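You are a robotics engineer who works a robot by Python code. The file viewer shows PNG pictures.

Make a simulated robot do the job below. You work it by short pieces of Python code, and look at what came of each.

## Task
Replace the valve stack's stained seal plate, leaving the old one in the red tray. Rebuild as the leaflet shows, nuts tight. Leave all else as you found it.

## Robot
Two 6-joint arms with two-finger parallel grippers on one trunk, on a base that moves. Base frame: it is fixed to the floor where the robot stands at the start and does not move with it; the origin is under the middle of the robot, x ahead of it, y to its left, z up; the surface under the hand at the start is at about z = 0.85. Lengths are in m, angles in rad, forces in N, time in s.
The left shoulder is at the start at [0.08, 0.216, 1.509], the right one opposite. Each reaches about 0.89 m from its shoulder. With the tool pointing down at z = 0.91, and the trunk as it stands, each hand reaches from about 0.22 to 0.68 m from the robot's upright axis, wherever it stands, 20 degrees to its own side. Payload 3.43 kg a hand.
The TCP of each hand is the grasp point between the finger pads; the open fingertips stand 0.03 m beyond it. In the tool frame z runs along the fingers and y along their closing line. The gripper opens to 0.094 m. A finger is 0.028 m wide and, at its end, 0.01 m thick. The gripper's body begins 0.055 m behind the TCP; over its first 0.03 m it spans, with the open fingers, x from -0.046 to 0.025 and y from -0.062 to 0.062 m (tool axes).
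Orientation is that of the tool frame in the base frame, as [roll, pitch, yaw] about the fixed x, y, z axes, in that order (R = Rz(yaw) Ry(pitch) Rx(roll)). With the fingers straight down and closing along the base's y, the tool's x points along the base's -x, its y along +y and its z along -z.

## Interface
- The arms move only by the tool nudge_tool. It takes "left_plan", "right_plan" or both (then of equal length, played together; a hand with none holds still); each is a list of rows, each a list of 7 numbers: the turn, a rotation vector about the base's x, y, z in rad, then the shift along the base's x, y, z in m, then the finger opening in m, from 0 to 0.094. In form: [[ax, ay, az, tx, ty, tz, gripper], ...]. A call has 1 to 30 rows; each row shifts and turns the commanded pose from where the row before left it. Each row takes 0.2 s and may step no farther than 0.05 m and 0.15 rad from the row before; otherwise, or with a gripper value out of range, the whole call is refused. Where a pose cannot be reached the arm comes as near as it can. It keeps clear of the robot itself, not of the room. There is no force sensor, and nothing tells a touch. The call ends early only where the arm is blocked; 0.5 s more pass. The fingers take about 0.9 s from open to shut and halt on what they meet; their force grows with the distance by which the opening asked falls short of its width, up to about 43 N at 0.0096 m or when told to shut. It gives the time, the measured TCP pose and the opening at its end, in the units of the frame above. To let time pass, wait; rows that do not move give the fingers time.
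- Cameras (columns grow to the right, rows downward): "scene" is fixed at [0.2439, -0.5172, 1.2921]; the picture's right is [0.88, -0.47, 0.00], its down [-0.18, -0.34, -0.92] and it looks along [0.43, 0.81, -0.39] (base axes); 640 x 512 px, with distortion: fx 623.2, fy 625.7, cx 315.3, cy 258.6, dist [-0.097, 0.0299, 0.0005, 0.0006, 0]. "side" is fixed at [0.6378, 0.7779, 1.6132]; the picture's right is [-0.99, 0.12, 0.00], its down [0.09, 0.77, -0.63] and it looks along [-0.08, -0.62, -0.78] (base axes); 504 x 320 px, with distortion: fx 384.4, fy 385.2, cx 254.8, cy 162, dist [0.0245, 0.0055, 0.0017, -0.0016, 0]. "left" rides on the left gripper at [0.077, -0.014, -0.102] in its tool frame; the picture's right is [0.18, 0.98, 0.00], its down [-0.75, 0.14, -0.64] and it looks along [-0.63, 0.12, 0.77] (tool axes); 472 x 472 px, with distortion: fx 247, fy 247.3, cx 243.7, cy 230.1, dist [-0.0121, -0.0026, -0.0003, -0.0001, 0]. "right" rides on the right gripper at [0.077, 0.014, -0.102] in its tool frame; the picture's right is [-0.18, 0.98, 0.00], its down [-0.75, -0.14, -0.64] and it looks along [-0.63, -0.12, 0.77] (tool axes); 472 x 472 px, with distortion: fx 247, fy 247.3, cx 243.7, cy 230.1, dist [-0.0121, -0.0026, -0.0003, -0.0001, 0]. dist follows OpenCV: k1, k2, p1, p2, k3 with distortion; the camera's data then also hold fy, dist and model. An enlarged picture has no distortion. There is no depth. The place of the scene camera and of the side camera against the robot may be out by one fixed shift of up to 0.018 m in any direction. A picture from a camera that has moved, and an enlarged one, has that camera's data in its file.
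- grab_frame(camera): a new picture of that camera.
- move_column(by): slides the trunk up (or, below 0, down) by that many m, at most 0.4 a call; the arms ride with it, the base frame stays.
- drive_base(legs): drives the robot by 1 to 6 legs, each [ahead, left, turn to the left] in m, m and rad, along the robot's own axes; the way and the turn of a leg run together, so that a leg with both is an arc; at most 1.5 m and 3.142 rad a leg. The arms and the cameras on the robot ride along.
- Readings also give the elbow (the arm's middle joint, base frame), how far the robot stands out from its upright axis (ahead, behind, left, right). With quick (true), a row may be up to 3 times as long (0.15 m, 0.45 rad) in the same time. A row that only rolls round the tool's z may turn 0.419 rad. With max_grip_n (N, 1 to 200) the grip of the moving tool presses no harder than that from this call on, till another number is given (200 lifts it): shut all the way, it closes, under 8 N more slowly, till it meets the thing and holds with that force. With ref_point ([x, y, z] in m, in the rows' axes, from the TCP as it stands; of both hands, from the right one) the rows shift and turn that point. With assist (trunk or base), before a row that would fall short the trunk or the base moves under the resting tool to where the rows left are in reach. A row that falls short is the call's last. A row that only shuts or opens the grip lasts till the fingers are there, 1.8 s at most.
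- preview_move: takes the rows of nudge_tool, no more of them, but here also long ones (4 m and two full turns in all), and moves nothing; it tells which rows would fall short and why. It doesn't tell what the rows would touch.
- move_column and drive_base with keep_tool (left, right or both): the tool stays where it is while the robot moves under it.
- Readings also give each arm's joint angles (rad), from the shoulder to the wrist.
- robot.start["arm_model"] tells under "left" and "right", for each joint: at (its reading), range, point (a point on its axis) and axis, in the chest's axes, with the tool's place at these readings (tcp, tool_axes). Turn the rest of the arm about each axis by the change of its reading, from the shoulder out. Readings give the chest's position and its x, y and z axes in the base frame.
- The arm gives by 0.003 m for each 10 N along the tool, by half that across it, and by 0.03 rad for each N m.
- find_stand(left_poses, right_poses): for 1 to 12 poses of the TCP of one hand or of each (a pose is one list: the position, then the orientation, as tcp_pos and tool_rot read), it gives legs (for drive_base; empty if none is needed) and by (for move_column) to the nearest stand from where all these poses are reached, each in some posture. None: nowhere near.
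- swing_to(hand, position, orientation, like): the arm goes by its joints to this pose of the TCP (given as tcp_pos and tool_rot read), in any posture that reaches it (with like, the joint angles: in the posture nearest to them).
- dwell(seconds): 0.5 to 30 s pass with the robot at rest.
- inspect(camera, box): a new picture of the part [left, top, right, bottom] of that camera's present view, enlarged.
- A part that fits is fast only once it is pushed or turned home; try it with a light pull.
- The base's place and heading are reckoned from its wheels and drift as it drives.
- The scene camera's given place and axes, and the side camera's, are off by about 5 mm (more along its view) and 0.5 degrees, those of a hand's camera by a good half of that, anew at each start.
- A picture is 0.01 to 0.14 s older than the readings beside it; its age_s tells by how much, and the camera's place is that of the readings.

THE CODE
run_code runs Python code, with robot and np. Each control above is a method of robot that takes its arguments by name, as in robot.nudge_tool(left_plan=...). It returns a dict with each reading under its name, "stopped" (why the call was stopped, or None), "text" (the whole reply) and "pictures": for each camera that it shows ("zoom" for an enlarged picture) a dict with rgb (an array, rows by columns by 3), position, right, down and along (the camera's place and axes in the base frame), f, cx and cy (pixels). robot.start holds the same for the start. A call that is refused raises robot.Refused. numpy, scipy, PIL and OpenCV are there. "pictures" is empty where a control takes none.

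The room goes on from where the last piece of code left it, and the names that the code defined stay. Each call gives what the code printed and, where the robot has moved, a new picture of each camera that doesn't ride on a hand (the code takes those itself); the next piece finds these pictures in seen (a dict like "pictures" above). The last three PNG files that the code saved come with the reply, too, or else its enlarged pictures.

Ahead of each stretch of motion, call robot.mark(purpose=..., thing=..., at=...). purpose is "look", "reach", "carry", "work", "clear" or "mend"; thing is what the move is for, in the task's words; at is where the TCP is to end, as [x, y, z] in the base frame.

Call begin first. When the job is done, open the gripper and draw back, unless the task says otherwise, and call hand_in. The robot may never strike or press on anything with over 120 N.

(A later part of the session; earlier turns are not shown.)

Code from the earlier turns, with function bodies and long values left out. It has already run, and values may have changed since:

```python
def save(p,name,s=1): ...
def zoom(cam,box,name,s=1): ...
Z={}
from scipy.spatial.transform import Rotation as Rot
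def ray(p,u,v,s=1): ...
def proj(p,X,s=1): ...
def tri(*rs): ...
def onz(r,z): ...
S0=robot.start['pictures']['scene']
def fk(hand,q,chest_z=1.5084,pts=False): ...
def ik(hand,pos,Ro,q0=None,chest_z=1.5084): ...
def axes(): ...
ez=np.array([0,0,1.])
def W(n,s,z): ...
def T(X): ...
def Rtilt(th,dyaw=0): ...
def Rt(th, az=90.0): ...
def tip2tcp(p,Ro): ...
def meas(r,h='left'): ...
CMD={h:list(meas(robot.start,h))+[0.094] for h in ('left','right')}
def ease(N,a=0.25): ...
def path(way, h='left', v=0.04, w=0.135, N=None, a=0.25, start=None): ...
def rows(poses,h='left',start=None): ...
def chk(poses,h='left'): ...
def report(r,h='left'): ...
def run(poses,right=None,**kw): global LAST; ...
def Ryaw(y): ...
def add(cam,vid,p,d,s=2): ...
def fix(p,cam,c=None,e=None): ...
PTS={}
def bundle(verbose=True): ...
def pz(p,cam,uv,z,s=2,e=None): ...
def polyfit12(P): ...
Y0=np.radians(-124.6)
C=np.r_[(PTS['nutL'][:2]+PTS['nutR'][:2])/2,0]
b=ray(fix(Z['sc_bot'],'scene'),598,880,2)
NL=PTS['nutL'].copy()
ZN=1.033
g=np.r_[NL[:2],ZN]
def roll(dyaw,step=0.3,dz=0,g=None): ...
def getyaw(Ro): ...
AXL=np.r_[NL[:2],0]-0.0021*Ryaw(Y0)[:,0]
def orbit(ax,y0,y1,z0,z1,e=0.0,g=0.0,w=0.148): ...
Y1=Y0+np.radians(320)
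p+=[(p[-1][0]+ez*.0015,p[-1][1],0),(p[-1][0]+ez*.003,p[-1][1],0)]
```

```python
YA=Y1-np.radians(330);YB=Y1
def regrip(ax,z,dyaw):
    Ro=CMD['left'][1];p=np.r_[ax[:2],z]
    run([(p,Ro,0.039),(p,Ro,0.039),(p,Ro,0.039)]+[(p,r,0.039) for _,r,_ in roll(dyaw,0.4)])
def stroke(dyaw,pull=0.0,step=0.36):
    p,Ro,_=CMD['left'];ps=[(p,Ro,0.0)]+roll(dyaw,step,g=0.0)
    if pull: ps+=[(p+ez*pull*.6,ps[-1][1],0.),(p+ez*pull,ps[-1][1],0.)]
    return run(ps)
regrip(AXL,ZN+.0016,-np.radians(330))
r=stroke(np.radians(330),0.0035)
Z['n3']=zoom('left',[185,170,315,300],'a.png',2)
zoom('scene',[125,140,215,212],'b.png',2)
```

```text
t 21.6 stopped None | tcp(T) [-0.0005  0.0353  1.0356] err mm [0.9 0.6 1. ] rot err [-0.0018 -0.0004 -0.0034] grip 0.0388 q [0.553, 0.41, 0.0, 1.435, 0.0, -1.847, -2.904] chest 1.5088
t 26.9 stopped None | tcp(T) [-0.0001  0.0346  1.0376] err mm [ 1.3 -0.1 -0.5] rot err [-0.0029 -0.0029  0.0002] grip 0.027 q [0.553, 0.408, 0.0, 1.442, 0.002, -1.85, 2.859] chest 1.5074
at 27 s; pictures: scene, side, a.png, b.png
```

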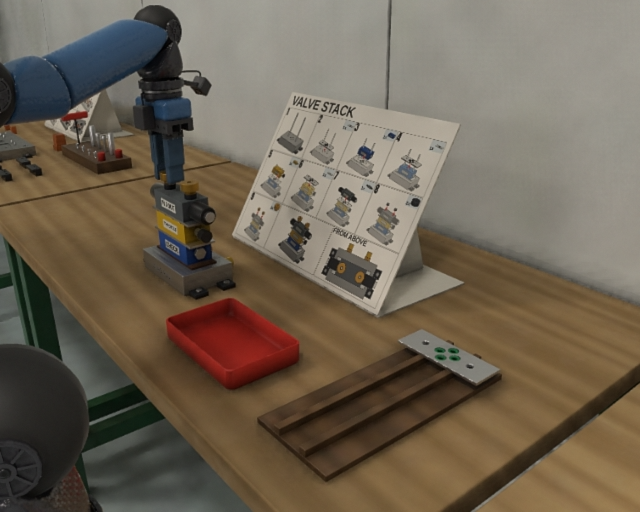

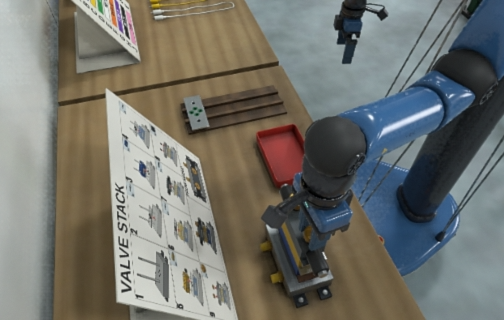

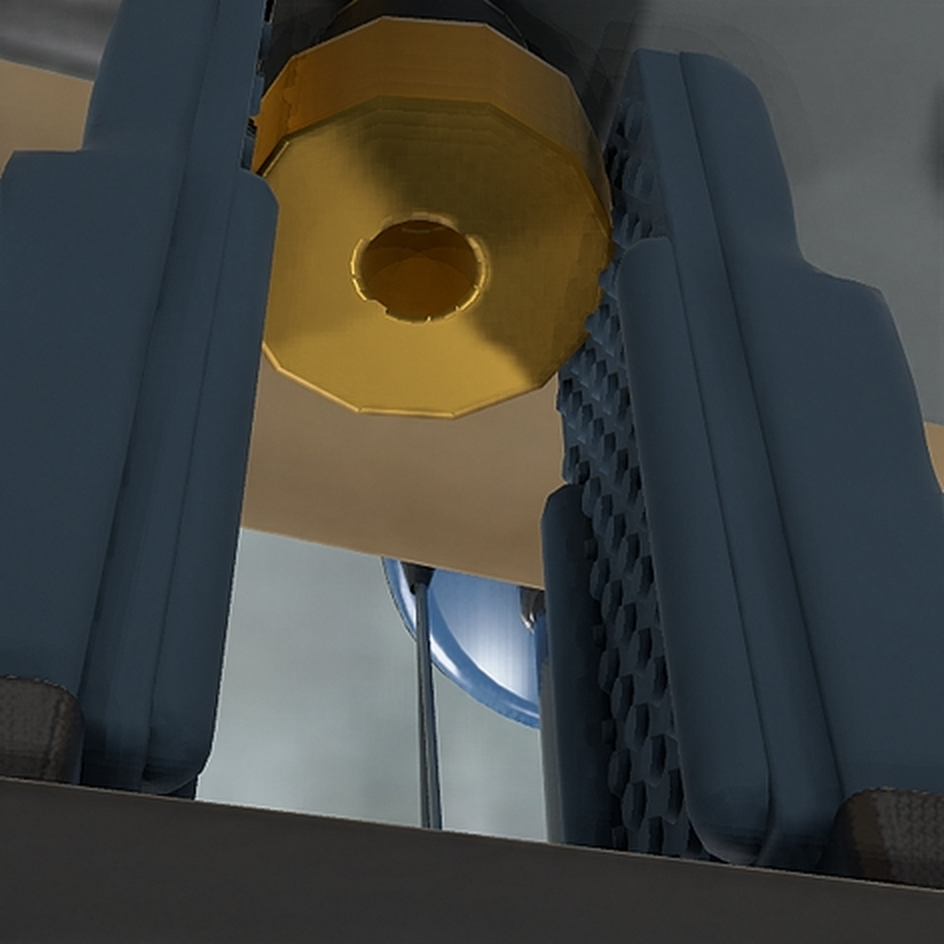

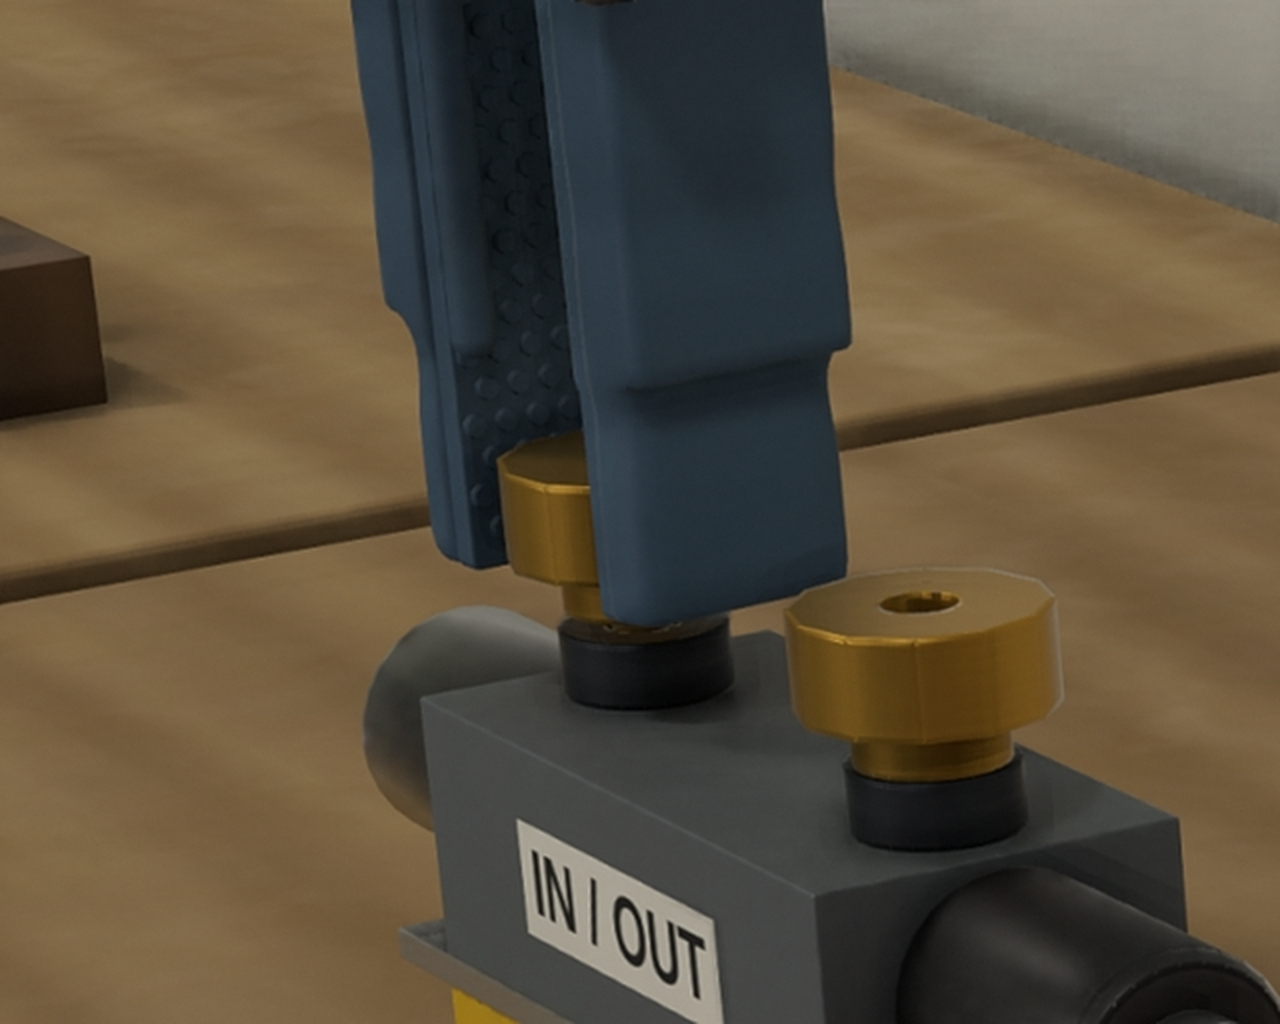

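```python
regrip(AXL,ZN+.0025,-np.radians(330))
Z['n4o']=zoom('left',[185,170,315,300],'c.png',2)
r=stroke(np.radians(330),0.004)
Z['n4']=zoom('left',[185,170,315,300],'a.png',2)
zoom('scene',[125,140,215,212],'b.png',2)
```

```text
t 31.6 stopped None | tcp(T) [-0.0001  0.0355  1.0359] err mm [1.4 0.8 0.4] rot err [-0.0003  0.0011 -0.0024] grip 0.0391 q [0.552, 0.41, 0.0, 1.435, 0.0, -1.847, -2.904] chest 1.5081
t 36.8 stopped None | tcp(T) [-0.0006  0.0363  1.037 ] err mm [ 0.8  1.6 -2.5] rot err [ 0.0025  0.0007 -0.0008] grip 0.0286 q [0.55, 0.408, 0.0, 1.443, -0.003, -1.85, 2.861] chest 1.5078
at 37 s; pictures: scene, side, c.png, a.png, b.png
```

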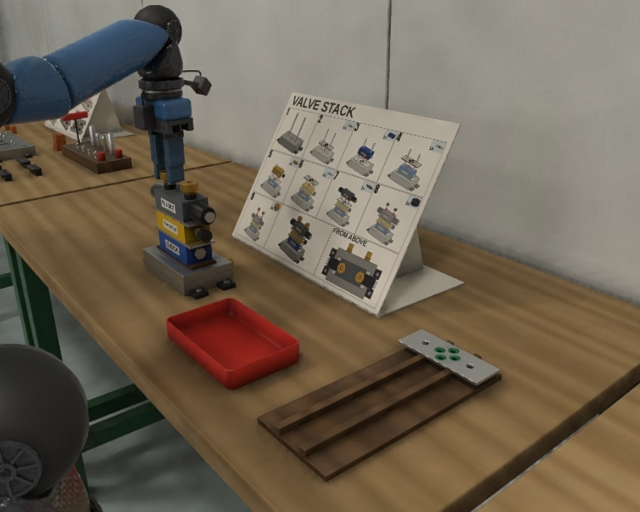

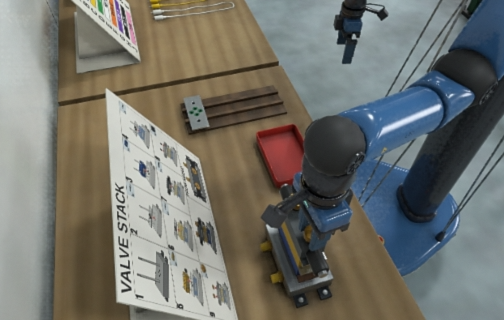

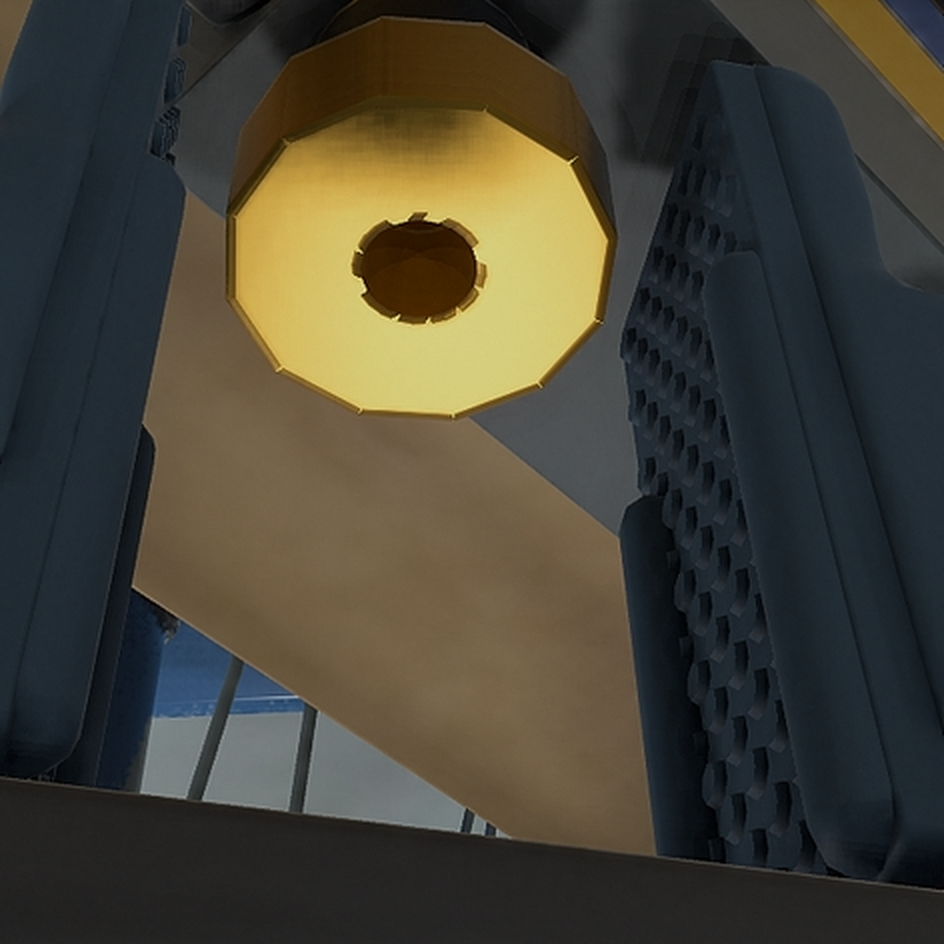

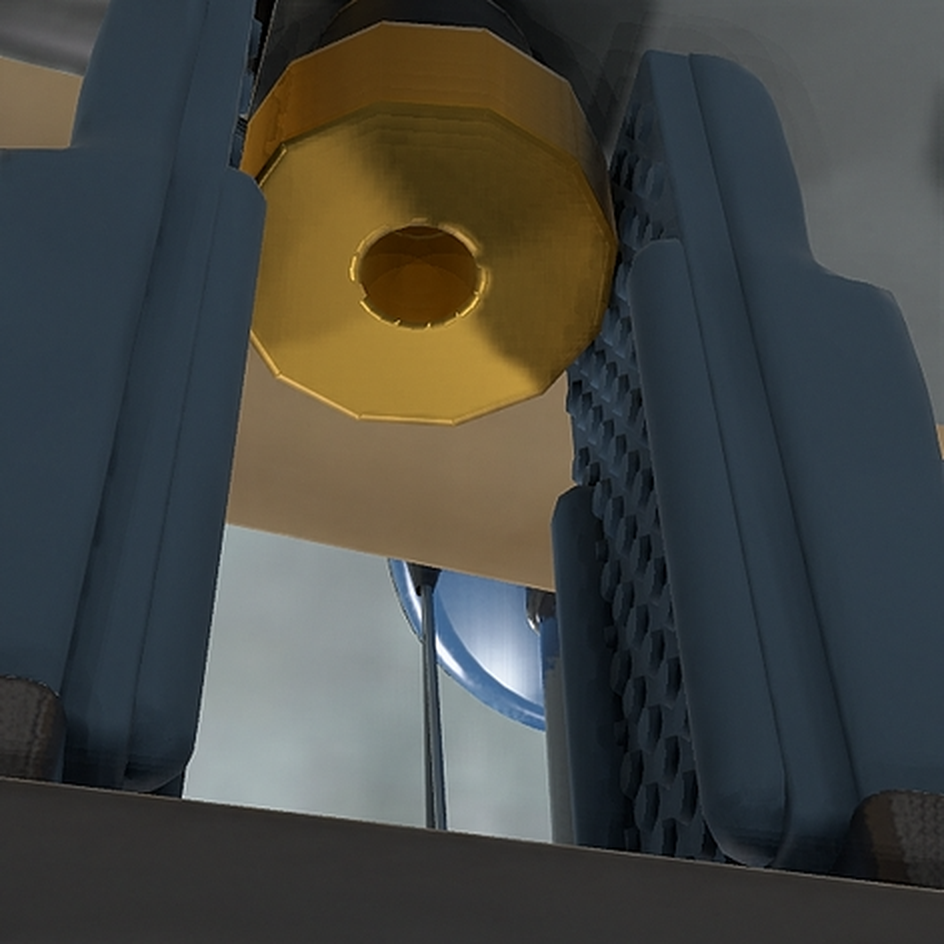

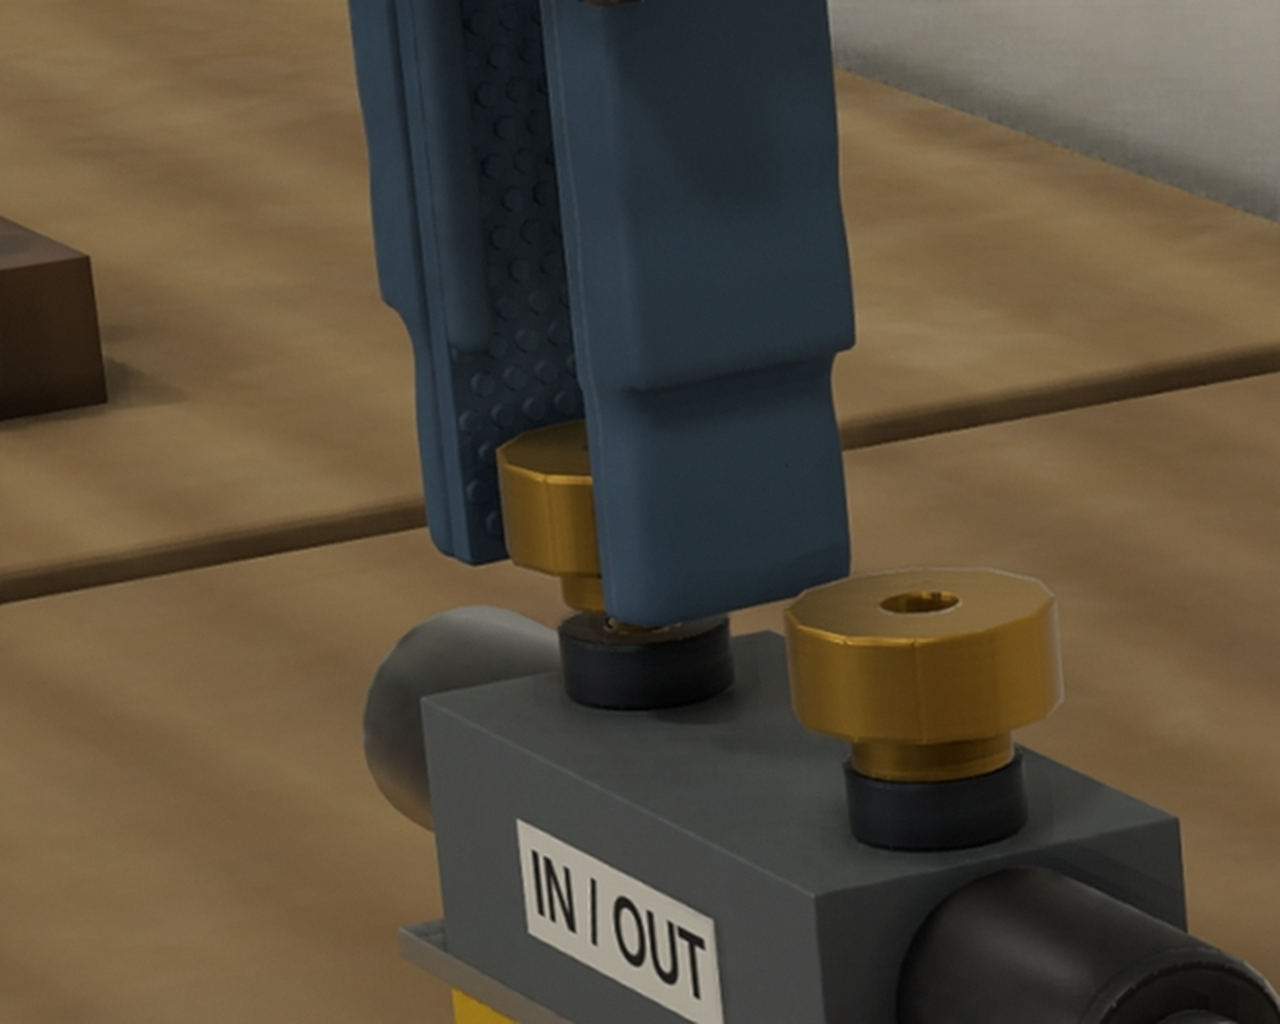

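```python
regrip(AXL,ZN+.0036,-np.radians(330))
r=stroke(np.radians(330),0.004)
Z['n5']=zoom('left',[185,170,315,300],'a.png',1)
zoom('scene',[125,140,215,212],'b.png',2)
```

```text
t 41.5 stopped None | tcp(T) [-0.0005  0.0349  1.0365] err mm [ 0.9  0.2 -0.1] rot err [-0.0032 -0.0004 -0.0034] grip 0.0386 q [0.553, 0.408, 0.0, 1.442, 0.003, -1.848, -2.908] chest 1.5088
t 46.7 stopped None | tcp(T) [-0.0006  0.0353  1.0374] err mm [ 0.8  0.6 -3.2] rot err [-0.0025 -0.0007 -0.0018] grip 0.0288 q [0.553, 0.408, 0.0, 1.445, 0.002, -1.855, 2.854] chest 1.5084
at 47 s; pictures: scene, side, a.png, b.png
```

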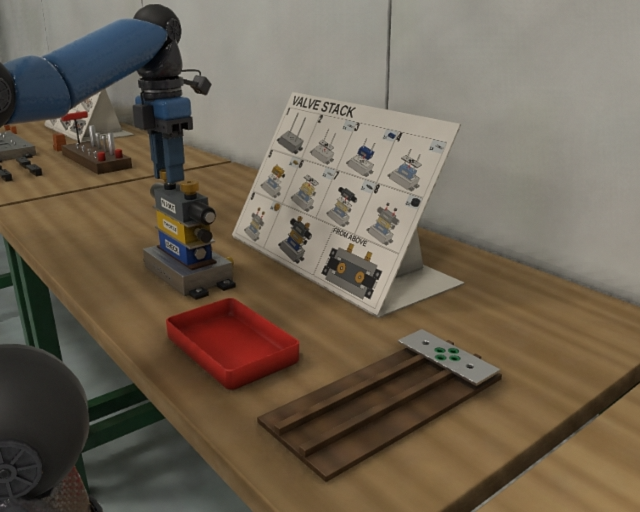

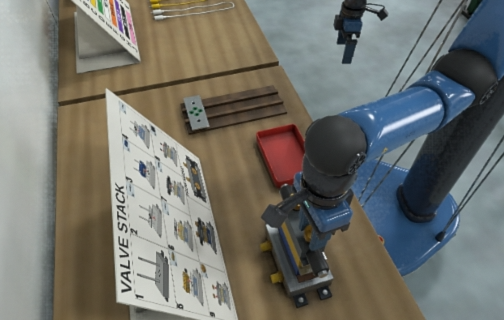

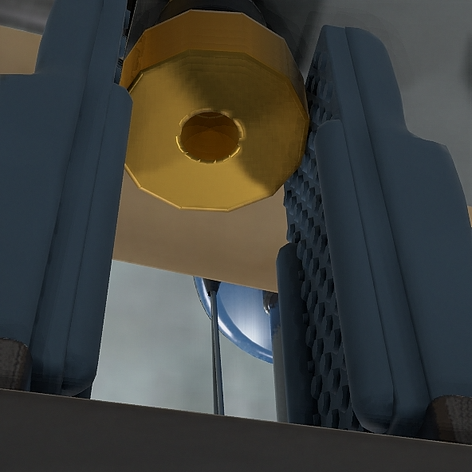

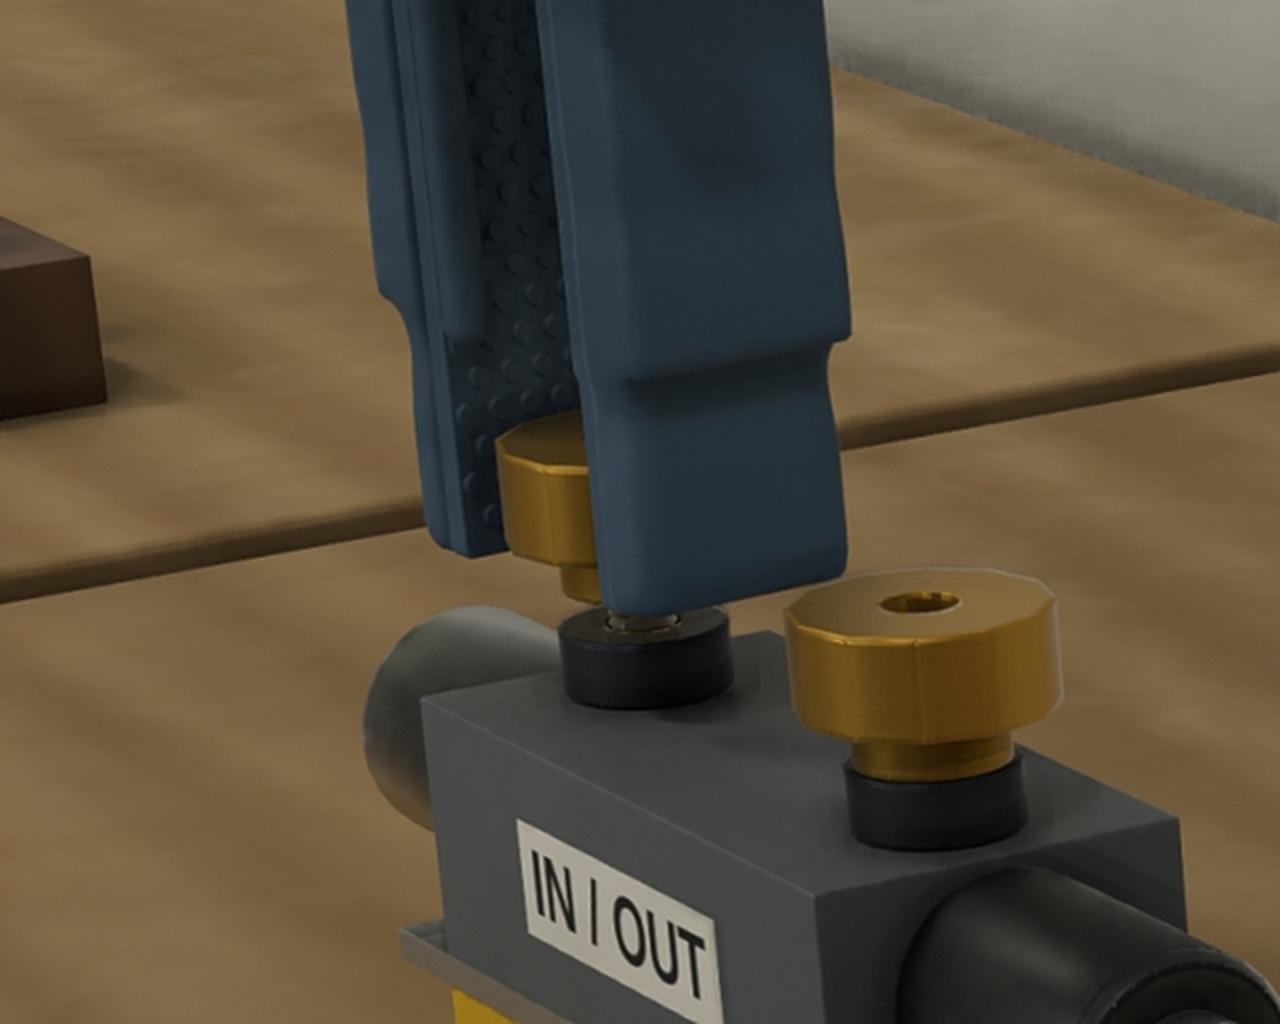

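```python
regrip(AXL,ZN+.0047,-np.radians(330))
r=stroke(np.radians(330),0.004)
zoom('scene',[125,140,215,212],'b.png',2)
```

```text
t 51.2 stopped None | tcp(T) [-0.0009  0.0352  1.0377] err mm [0.5 0.5 0. ] rot err [ 0.0003  0.0003 -0.0054] grip 0.0388 q [0.552, 0.41, 0.0, 1.443, 0.0, -1.854, -2.906] chest 1.5086
t 56.6 stopped None | tcp(T) [-0.      0.0363  1.0417] err mm [1.4 1.6 0. ] rot err [-0.0015 -0.0004 -0.0008] grip 0.027 q [0.553, 0.412, 0.0, 1.45, 0.002, -1.862, 2.857] chest 1.5086
at 57 s; pictures: scene, side, b.png
```

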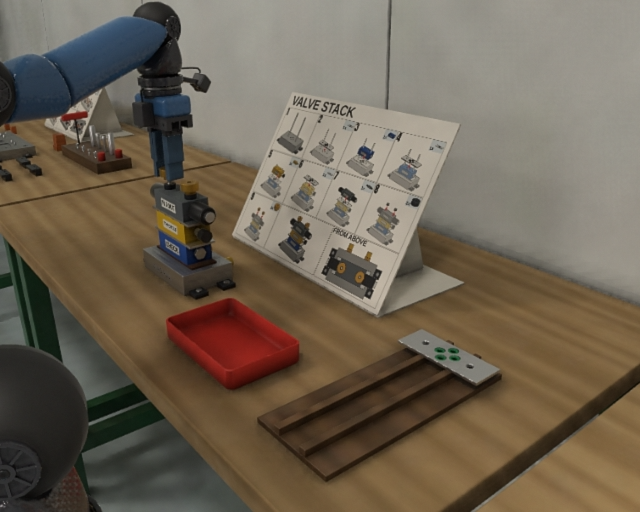

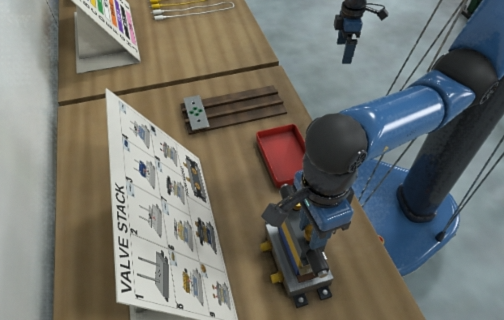

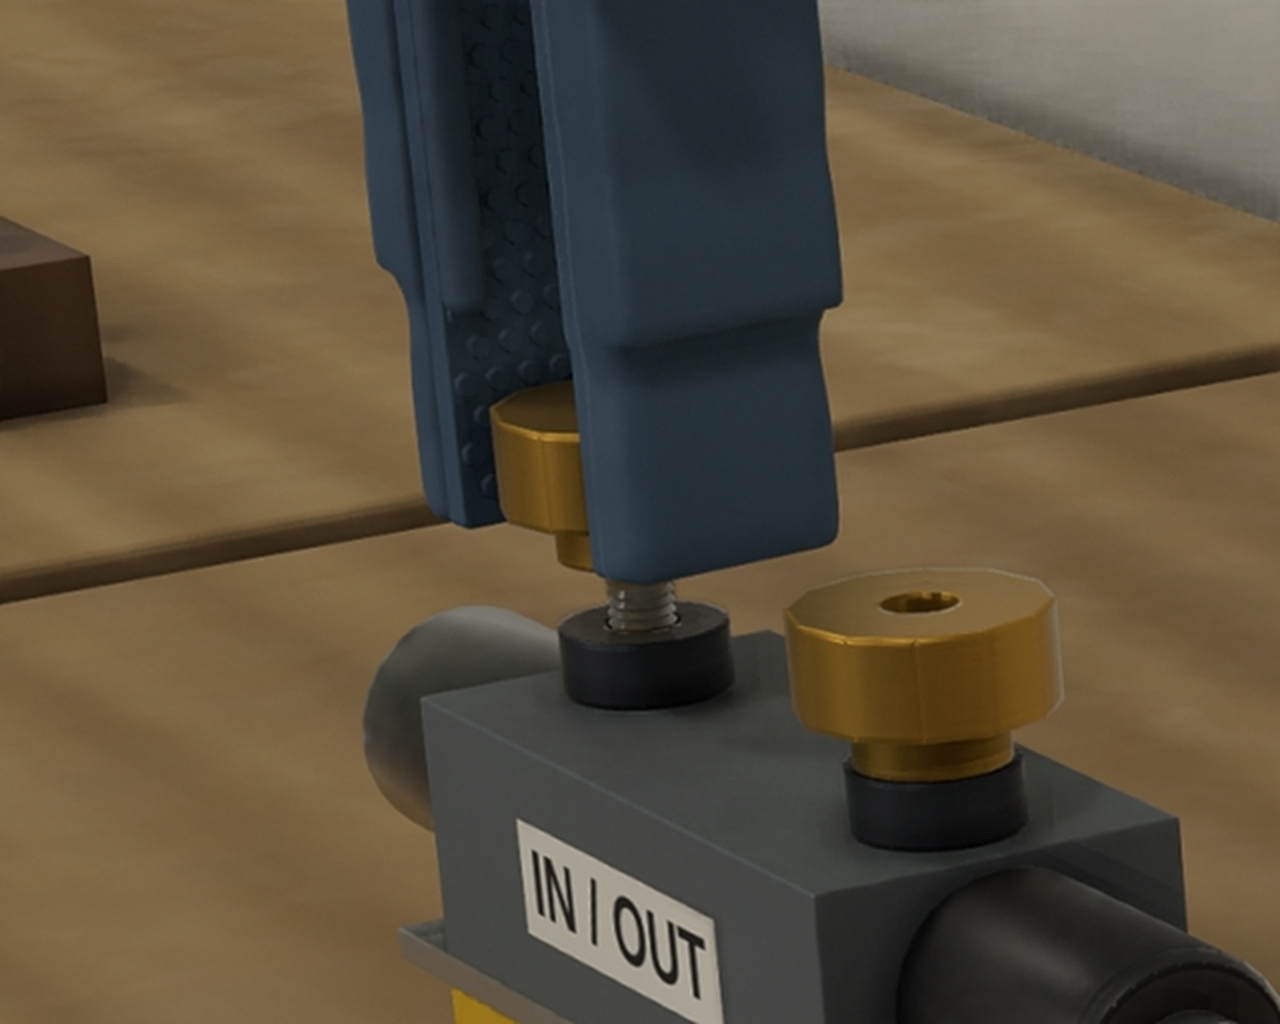

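```python
# my running record of the commanded pose began from a noisy reading; mend that offset
OFF=np.array([.0008,.0004,.0004]);CMD['left'][0]=CMD['left'][0]+OFF;AXL=AXL+OFF*[1,1,0];ZN+=.0004
Z['n6']=zoom('left',[185,170,315,300],'a.png',2)
ZSET=ZN+.0002-(1.0052-0.8540)
PARK_L=W(-0.15,-0.115,ZSET);YPL=np.radians(25)
p=path([(np.r_[AXL[:2],1.056],Ryaw(YB),0,3),(W(-0.05,0.02,1.05),Ryaw(YB-0.6),0),(W(-0.115,-0.06,0.97),Ryaw(YB-1.7),0),(PARK_L+ez*.03,Ryaw(YPL+.1),0),(PARK_L+ez*.006,Ryaw(YPL),0,2)],a=0.15)
chk(p)
robot.mark(purpose='carry',thing='left nut',at=list(map(float,PARK_L)))
print(robot.preview_move(left_plan=rows(p[:30]))['text'])
```

```text
left 29 rows; worst 0.0 at 0 min [ 0.27 -0.12  0.    1.46  0.   -1.96  0.16] max [ 0.56  0.42  0.    1.79  0.   -1.53  2.86]
every row is in reach
at 57 s; pictures: scene, side, a.png
```

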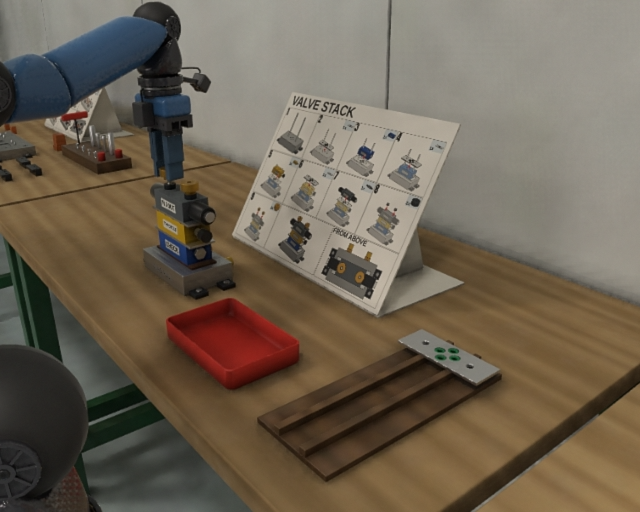

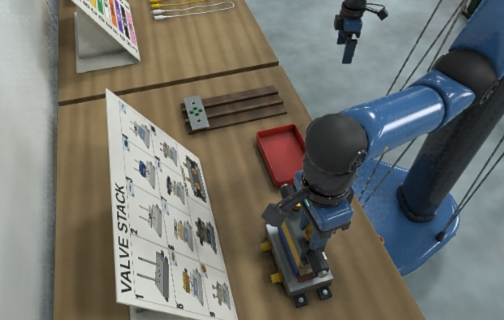

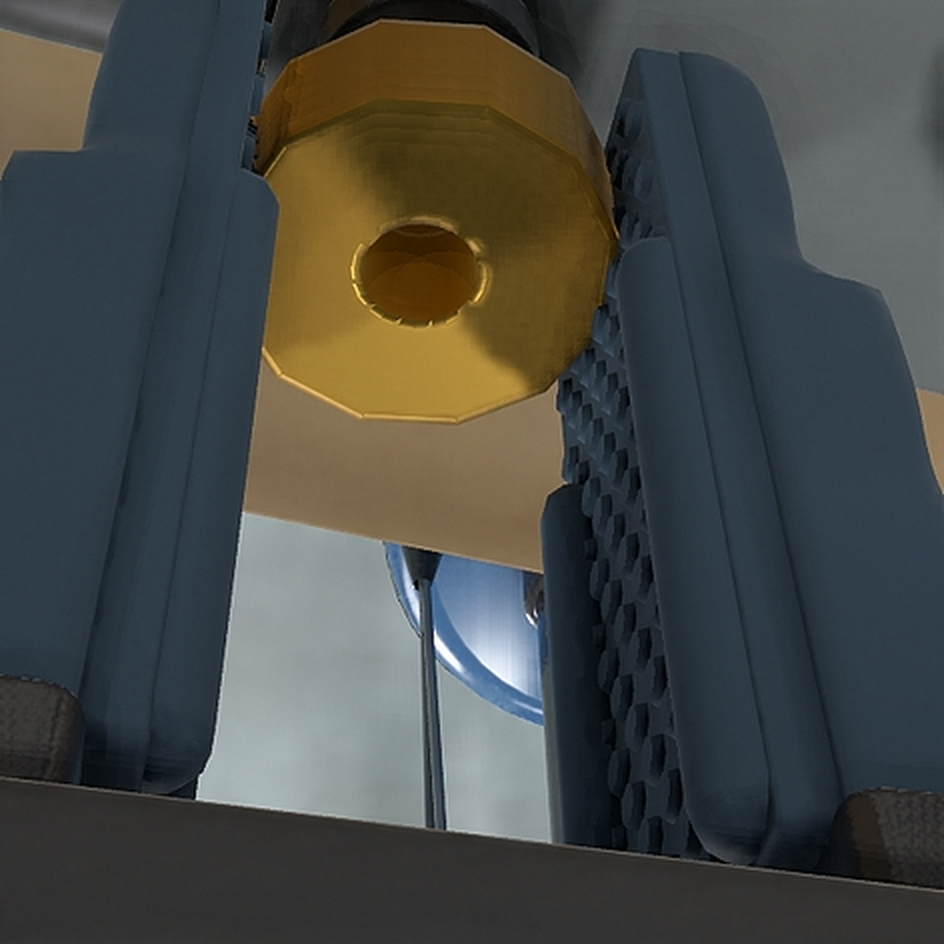

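```python
r=run(p)
u,v=proj(fix(S0,'scene'),PARK_L-ez*.02)[0]
Z['park1']=zoom('scene',[u-45,v-45,u+45,v+27],'b.png',2)
Z['st1']=zoom('scene',[135,160,225,232],'c.png',2)
Z['park1l']=zoom('left',[185,150,315,280],'a.png',2)
```

```text
t 62.9 stopped None | tcp(T) [-0.1515 -0.115   0.8885] err mm [-1.5 -0.   0.1] rot err [ 0.004  -0.0025 -0.0057] grip 0.027 q [0.271, -0.115, 0.0, 1.642, -0.002, -1.525, 0.161] chest 1.5086
at 63 s; pictures: scene, side, b.png, c.png, a.png
```

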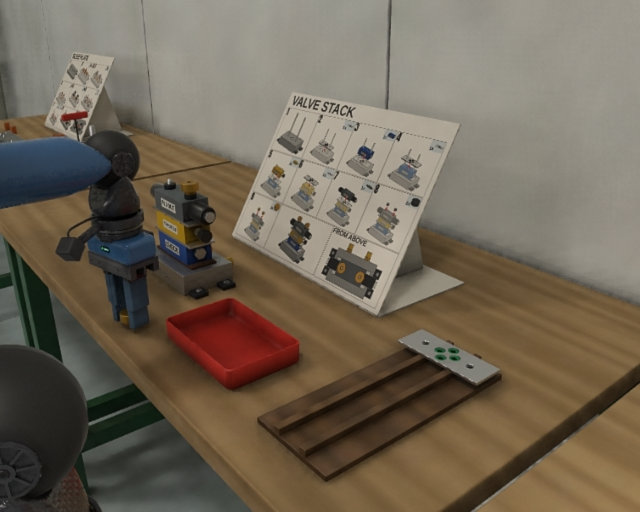

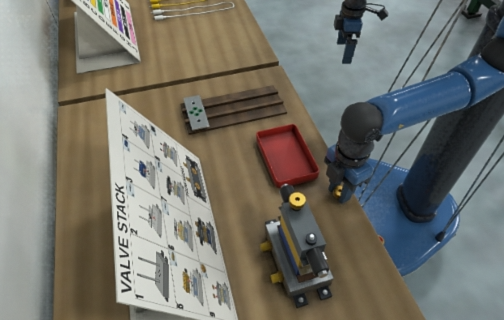

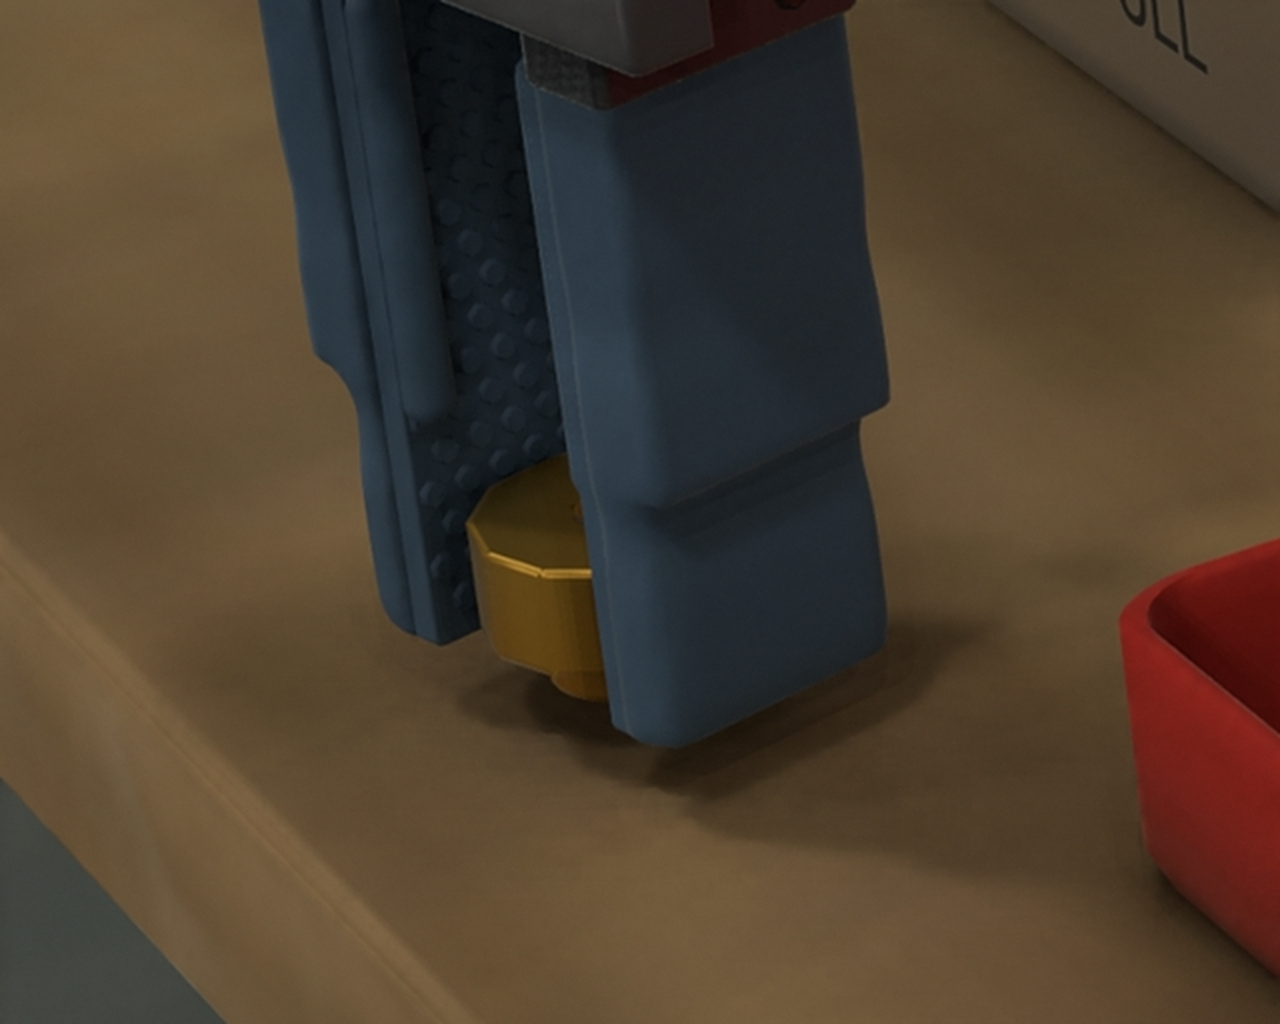

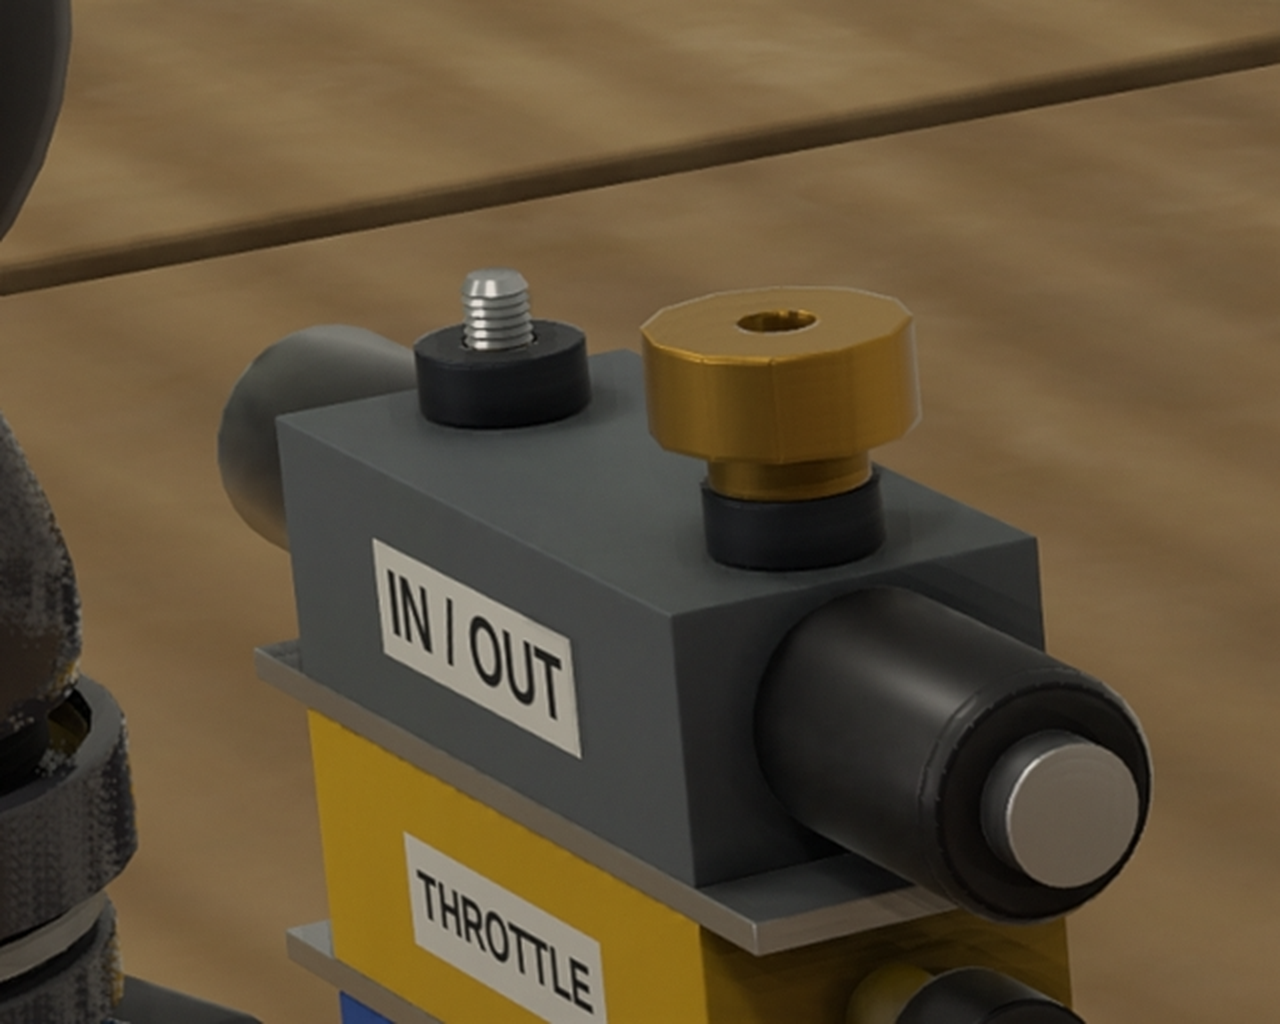

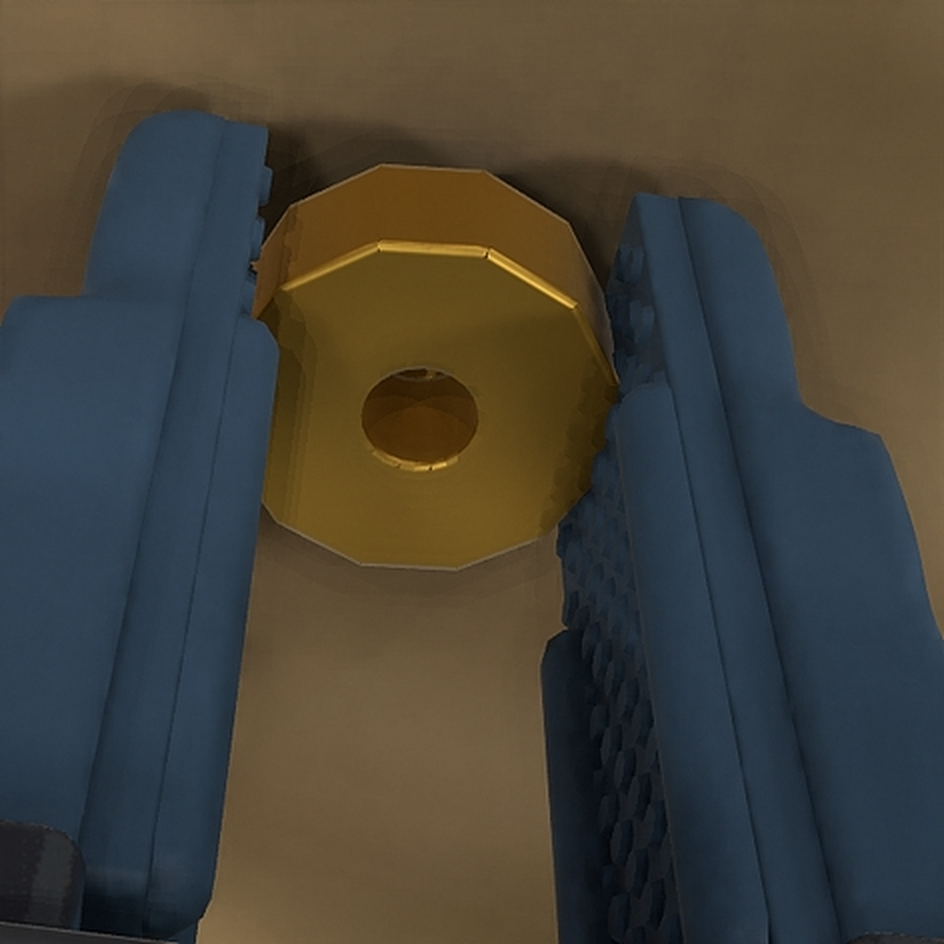

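```python
Ro=Ryaw(YPL)
r=run([(PARK_L+ez*.003,Ro,0),(PARK_L+ez*.0005,Ro,0),(PARK_L-ez*.0007,Ro,0)])
zoom('scene',[u-45,v-45,u+45,v+27],'b.png',1)
robot.mark(purpose='clear',thing='left nut',at=list(map(float,PARK_L+ez*.03)))
r=run([(PARK_L-ez*.0007,Ro,0.042)])
Z['park1b']=zoom('scene',[u-45,v-45,u+45,v+27],'c.png',2)
Z['park1lb']=zoom('left',[185,150,315,280],'a.png',2)
```

```text
t 63.7 stopped None | tcp(T) [-0.15   -0.1147  0.8835] err mm [-0.   0.3  1.8] rot err [-0.0005 -0.0002 -0.0017] grip 0.027 q [0.272, -0.11, 0.0, 1.618, 0.0, -1.508, 0.161] chest 1.5086
t 64.5 stopped None | tcp(T) [-0.1501 -0.1148  0.883 ] err mm [-0.1  0.2  1.3] rot err [-0.0005 -0.0002 -0.0017] grip 0.0419 q [0.272, -0.11, 0.0, 1.618, 0.0, -1.506, 0.162] chest 1.5086
at 65 s; pictures: scene, side, b.png, c.png, a.png
```

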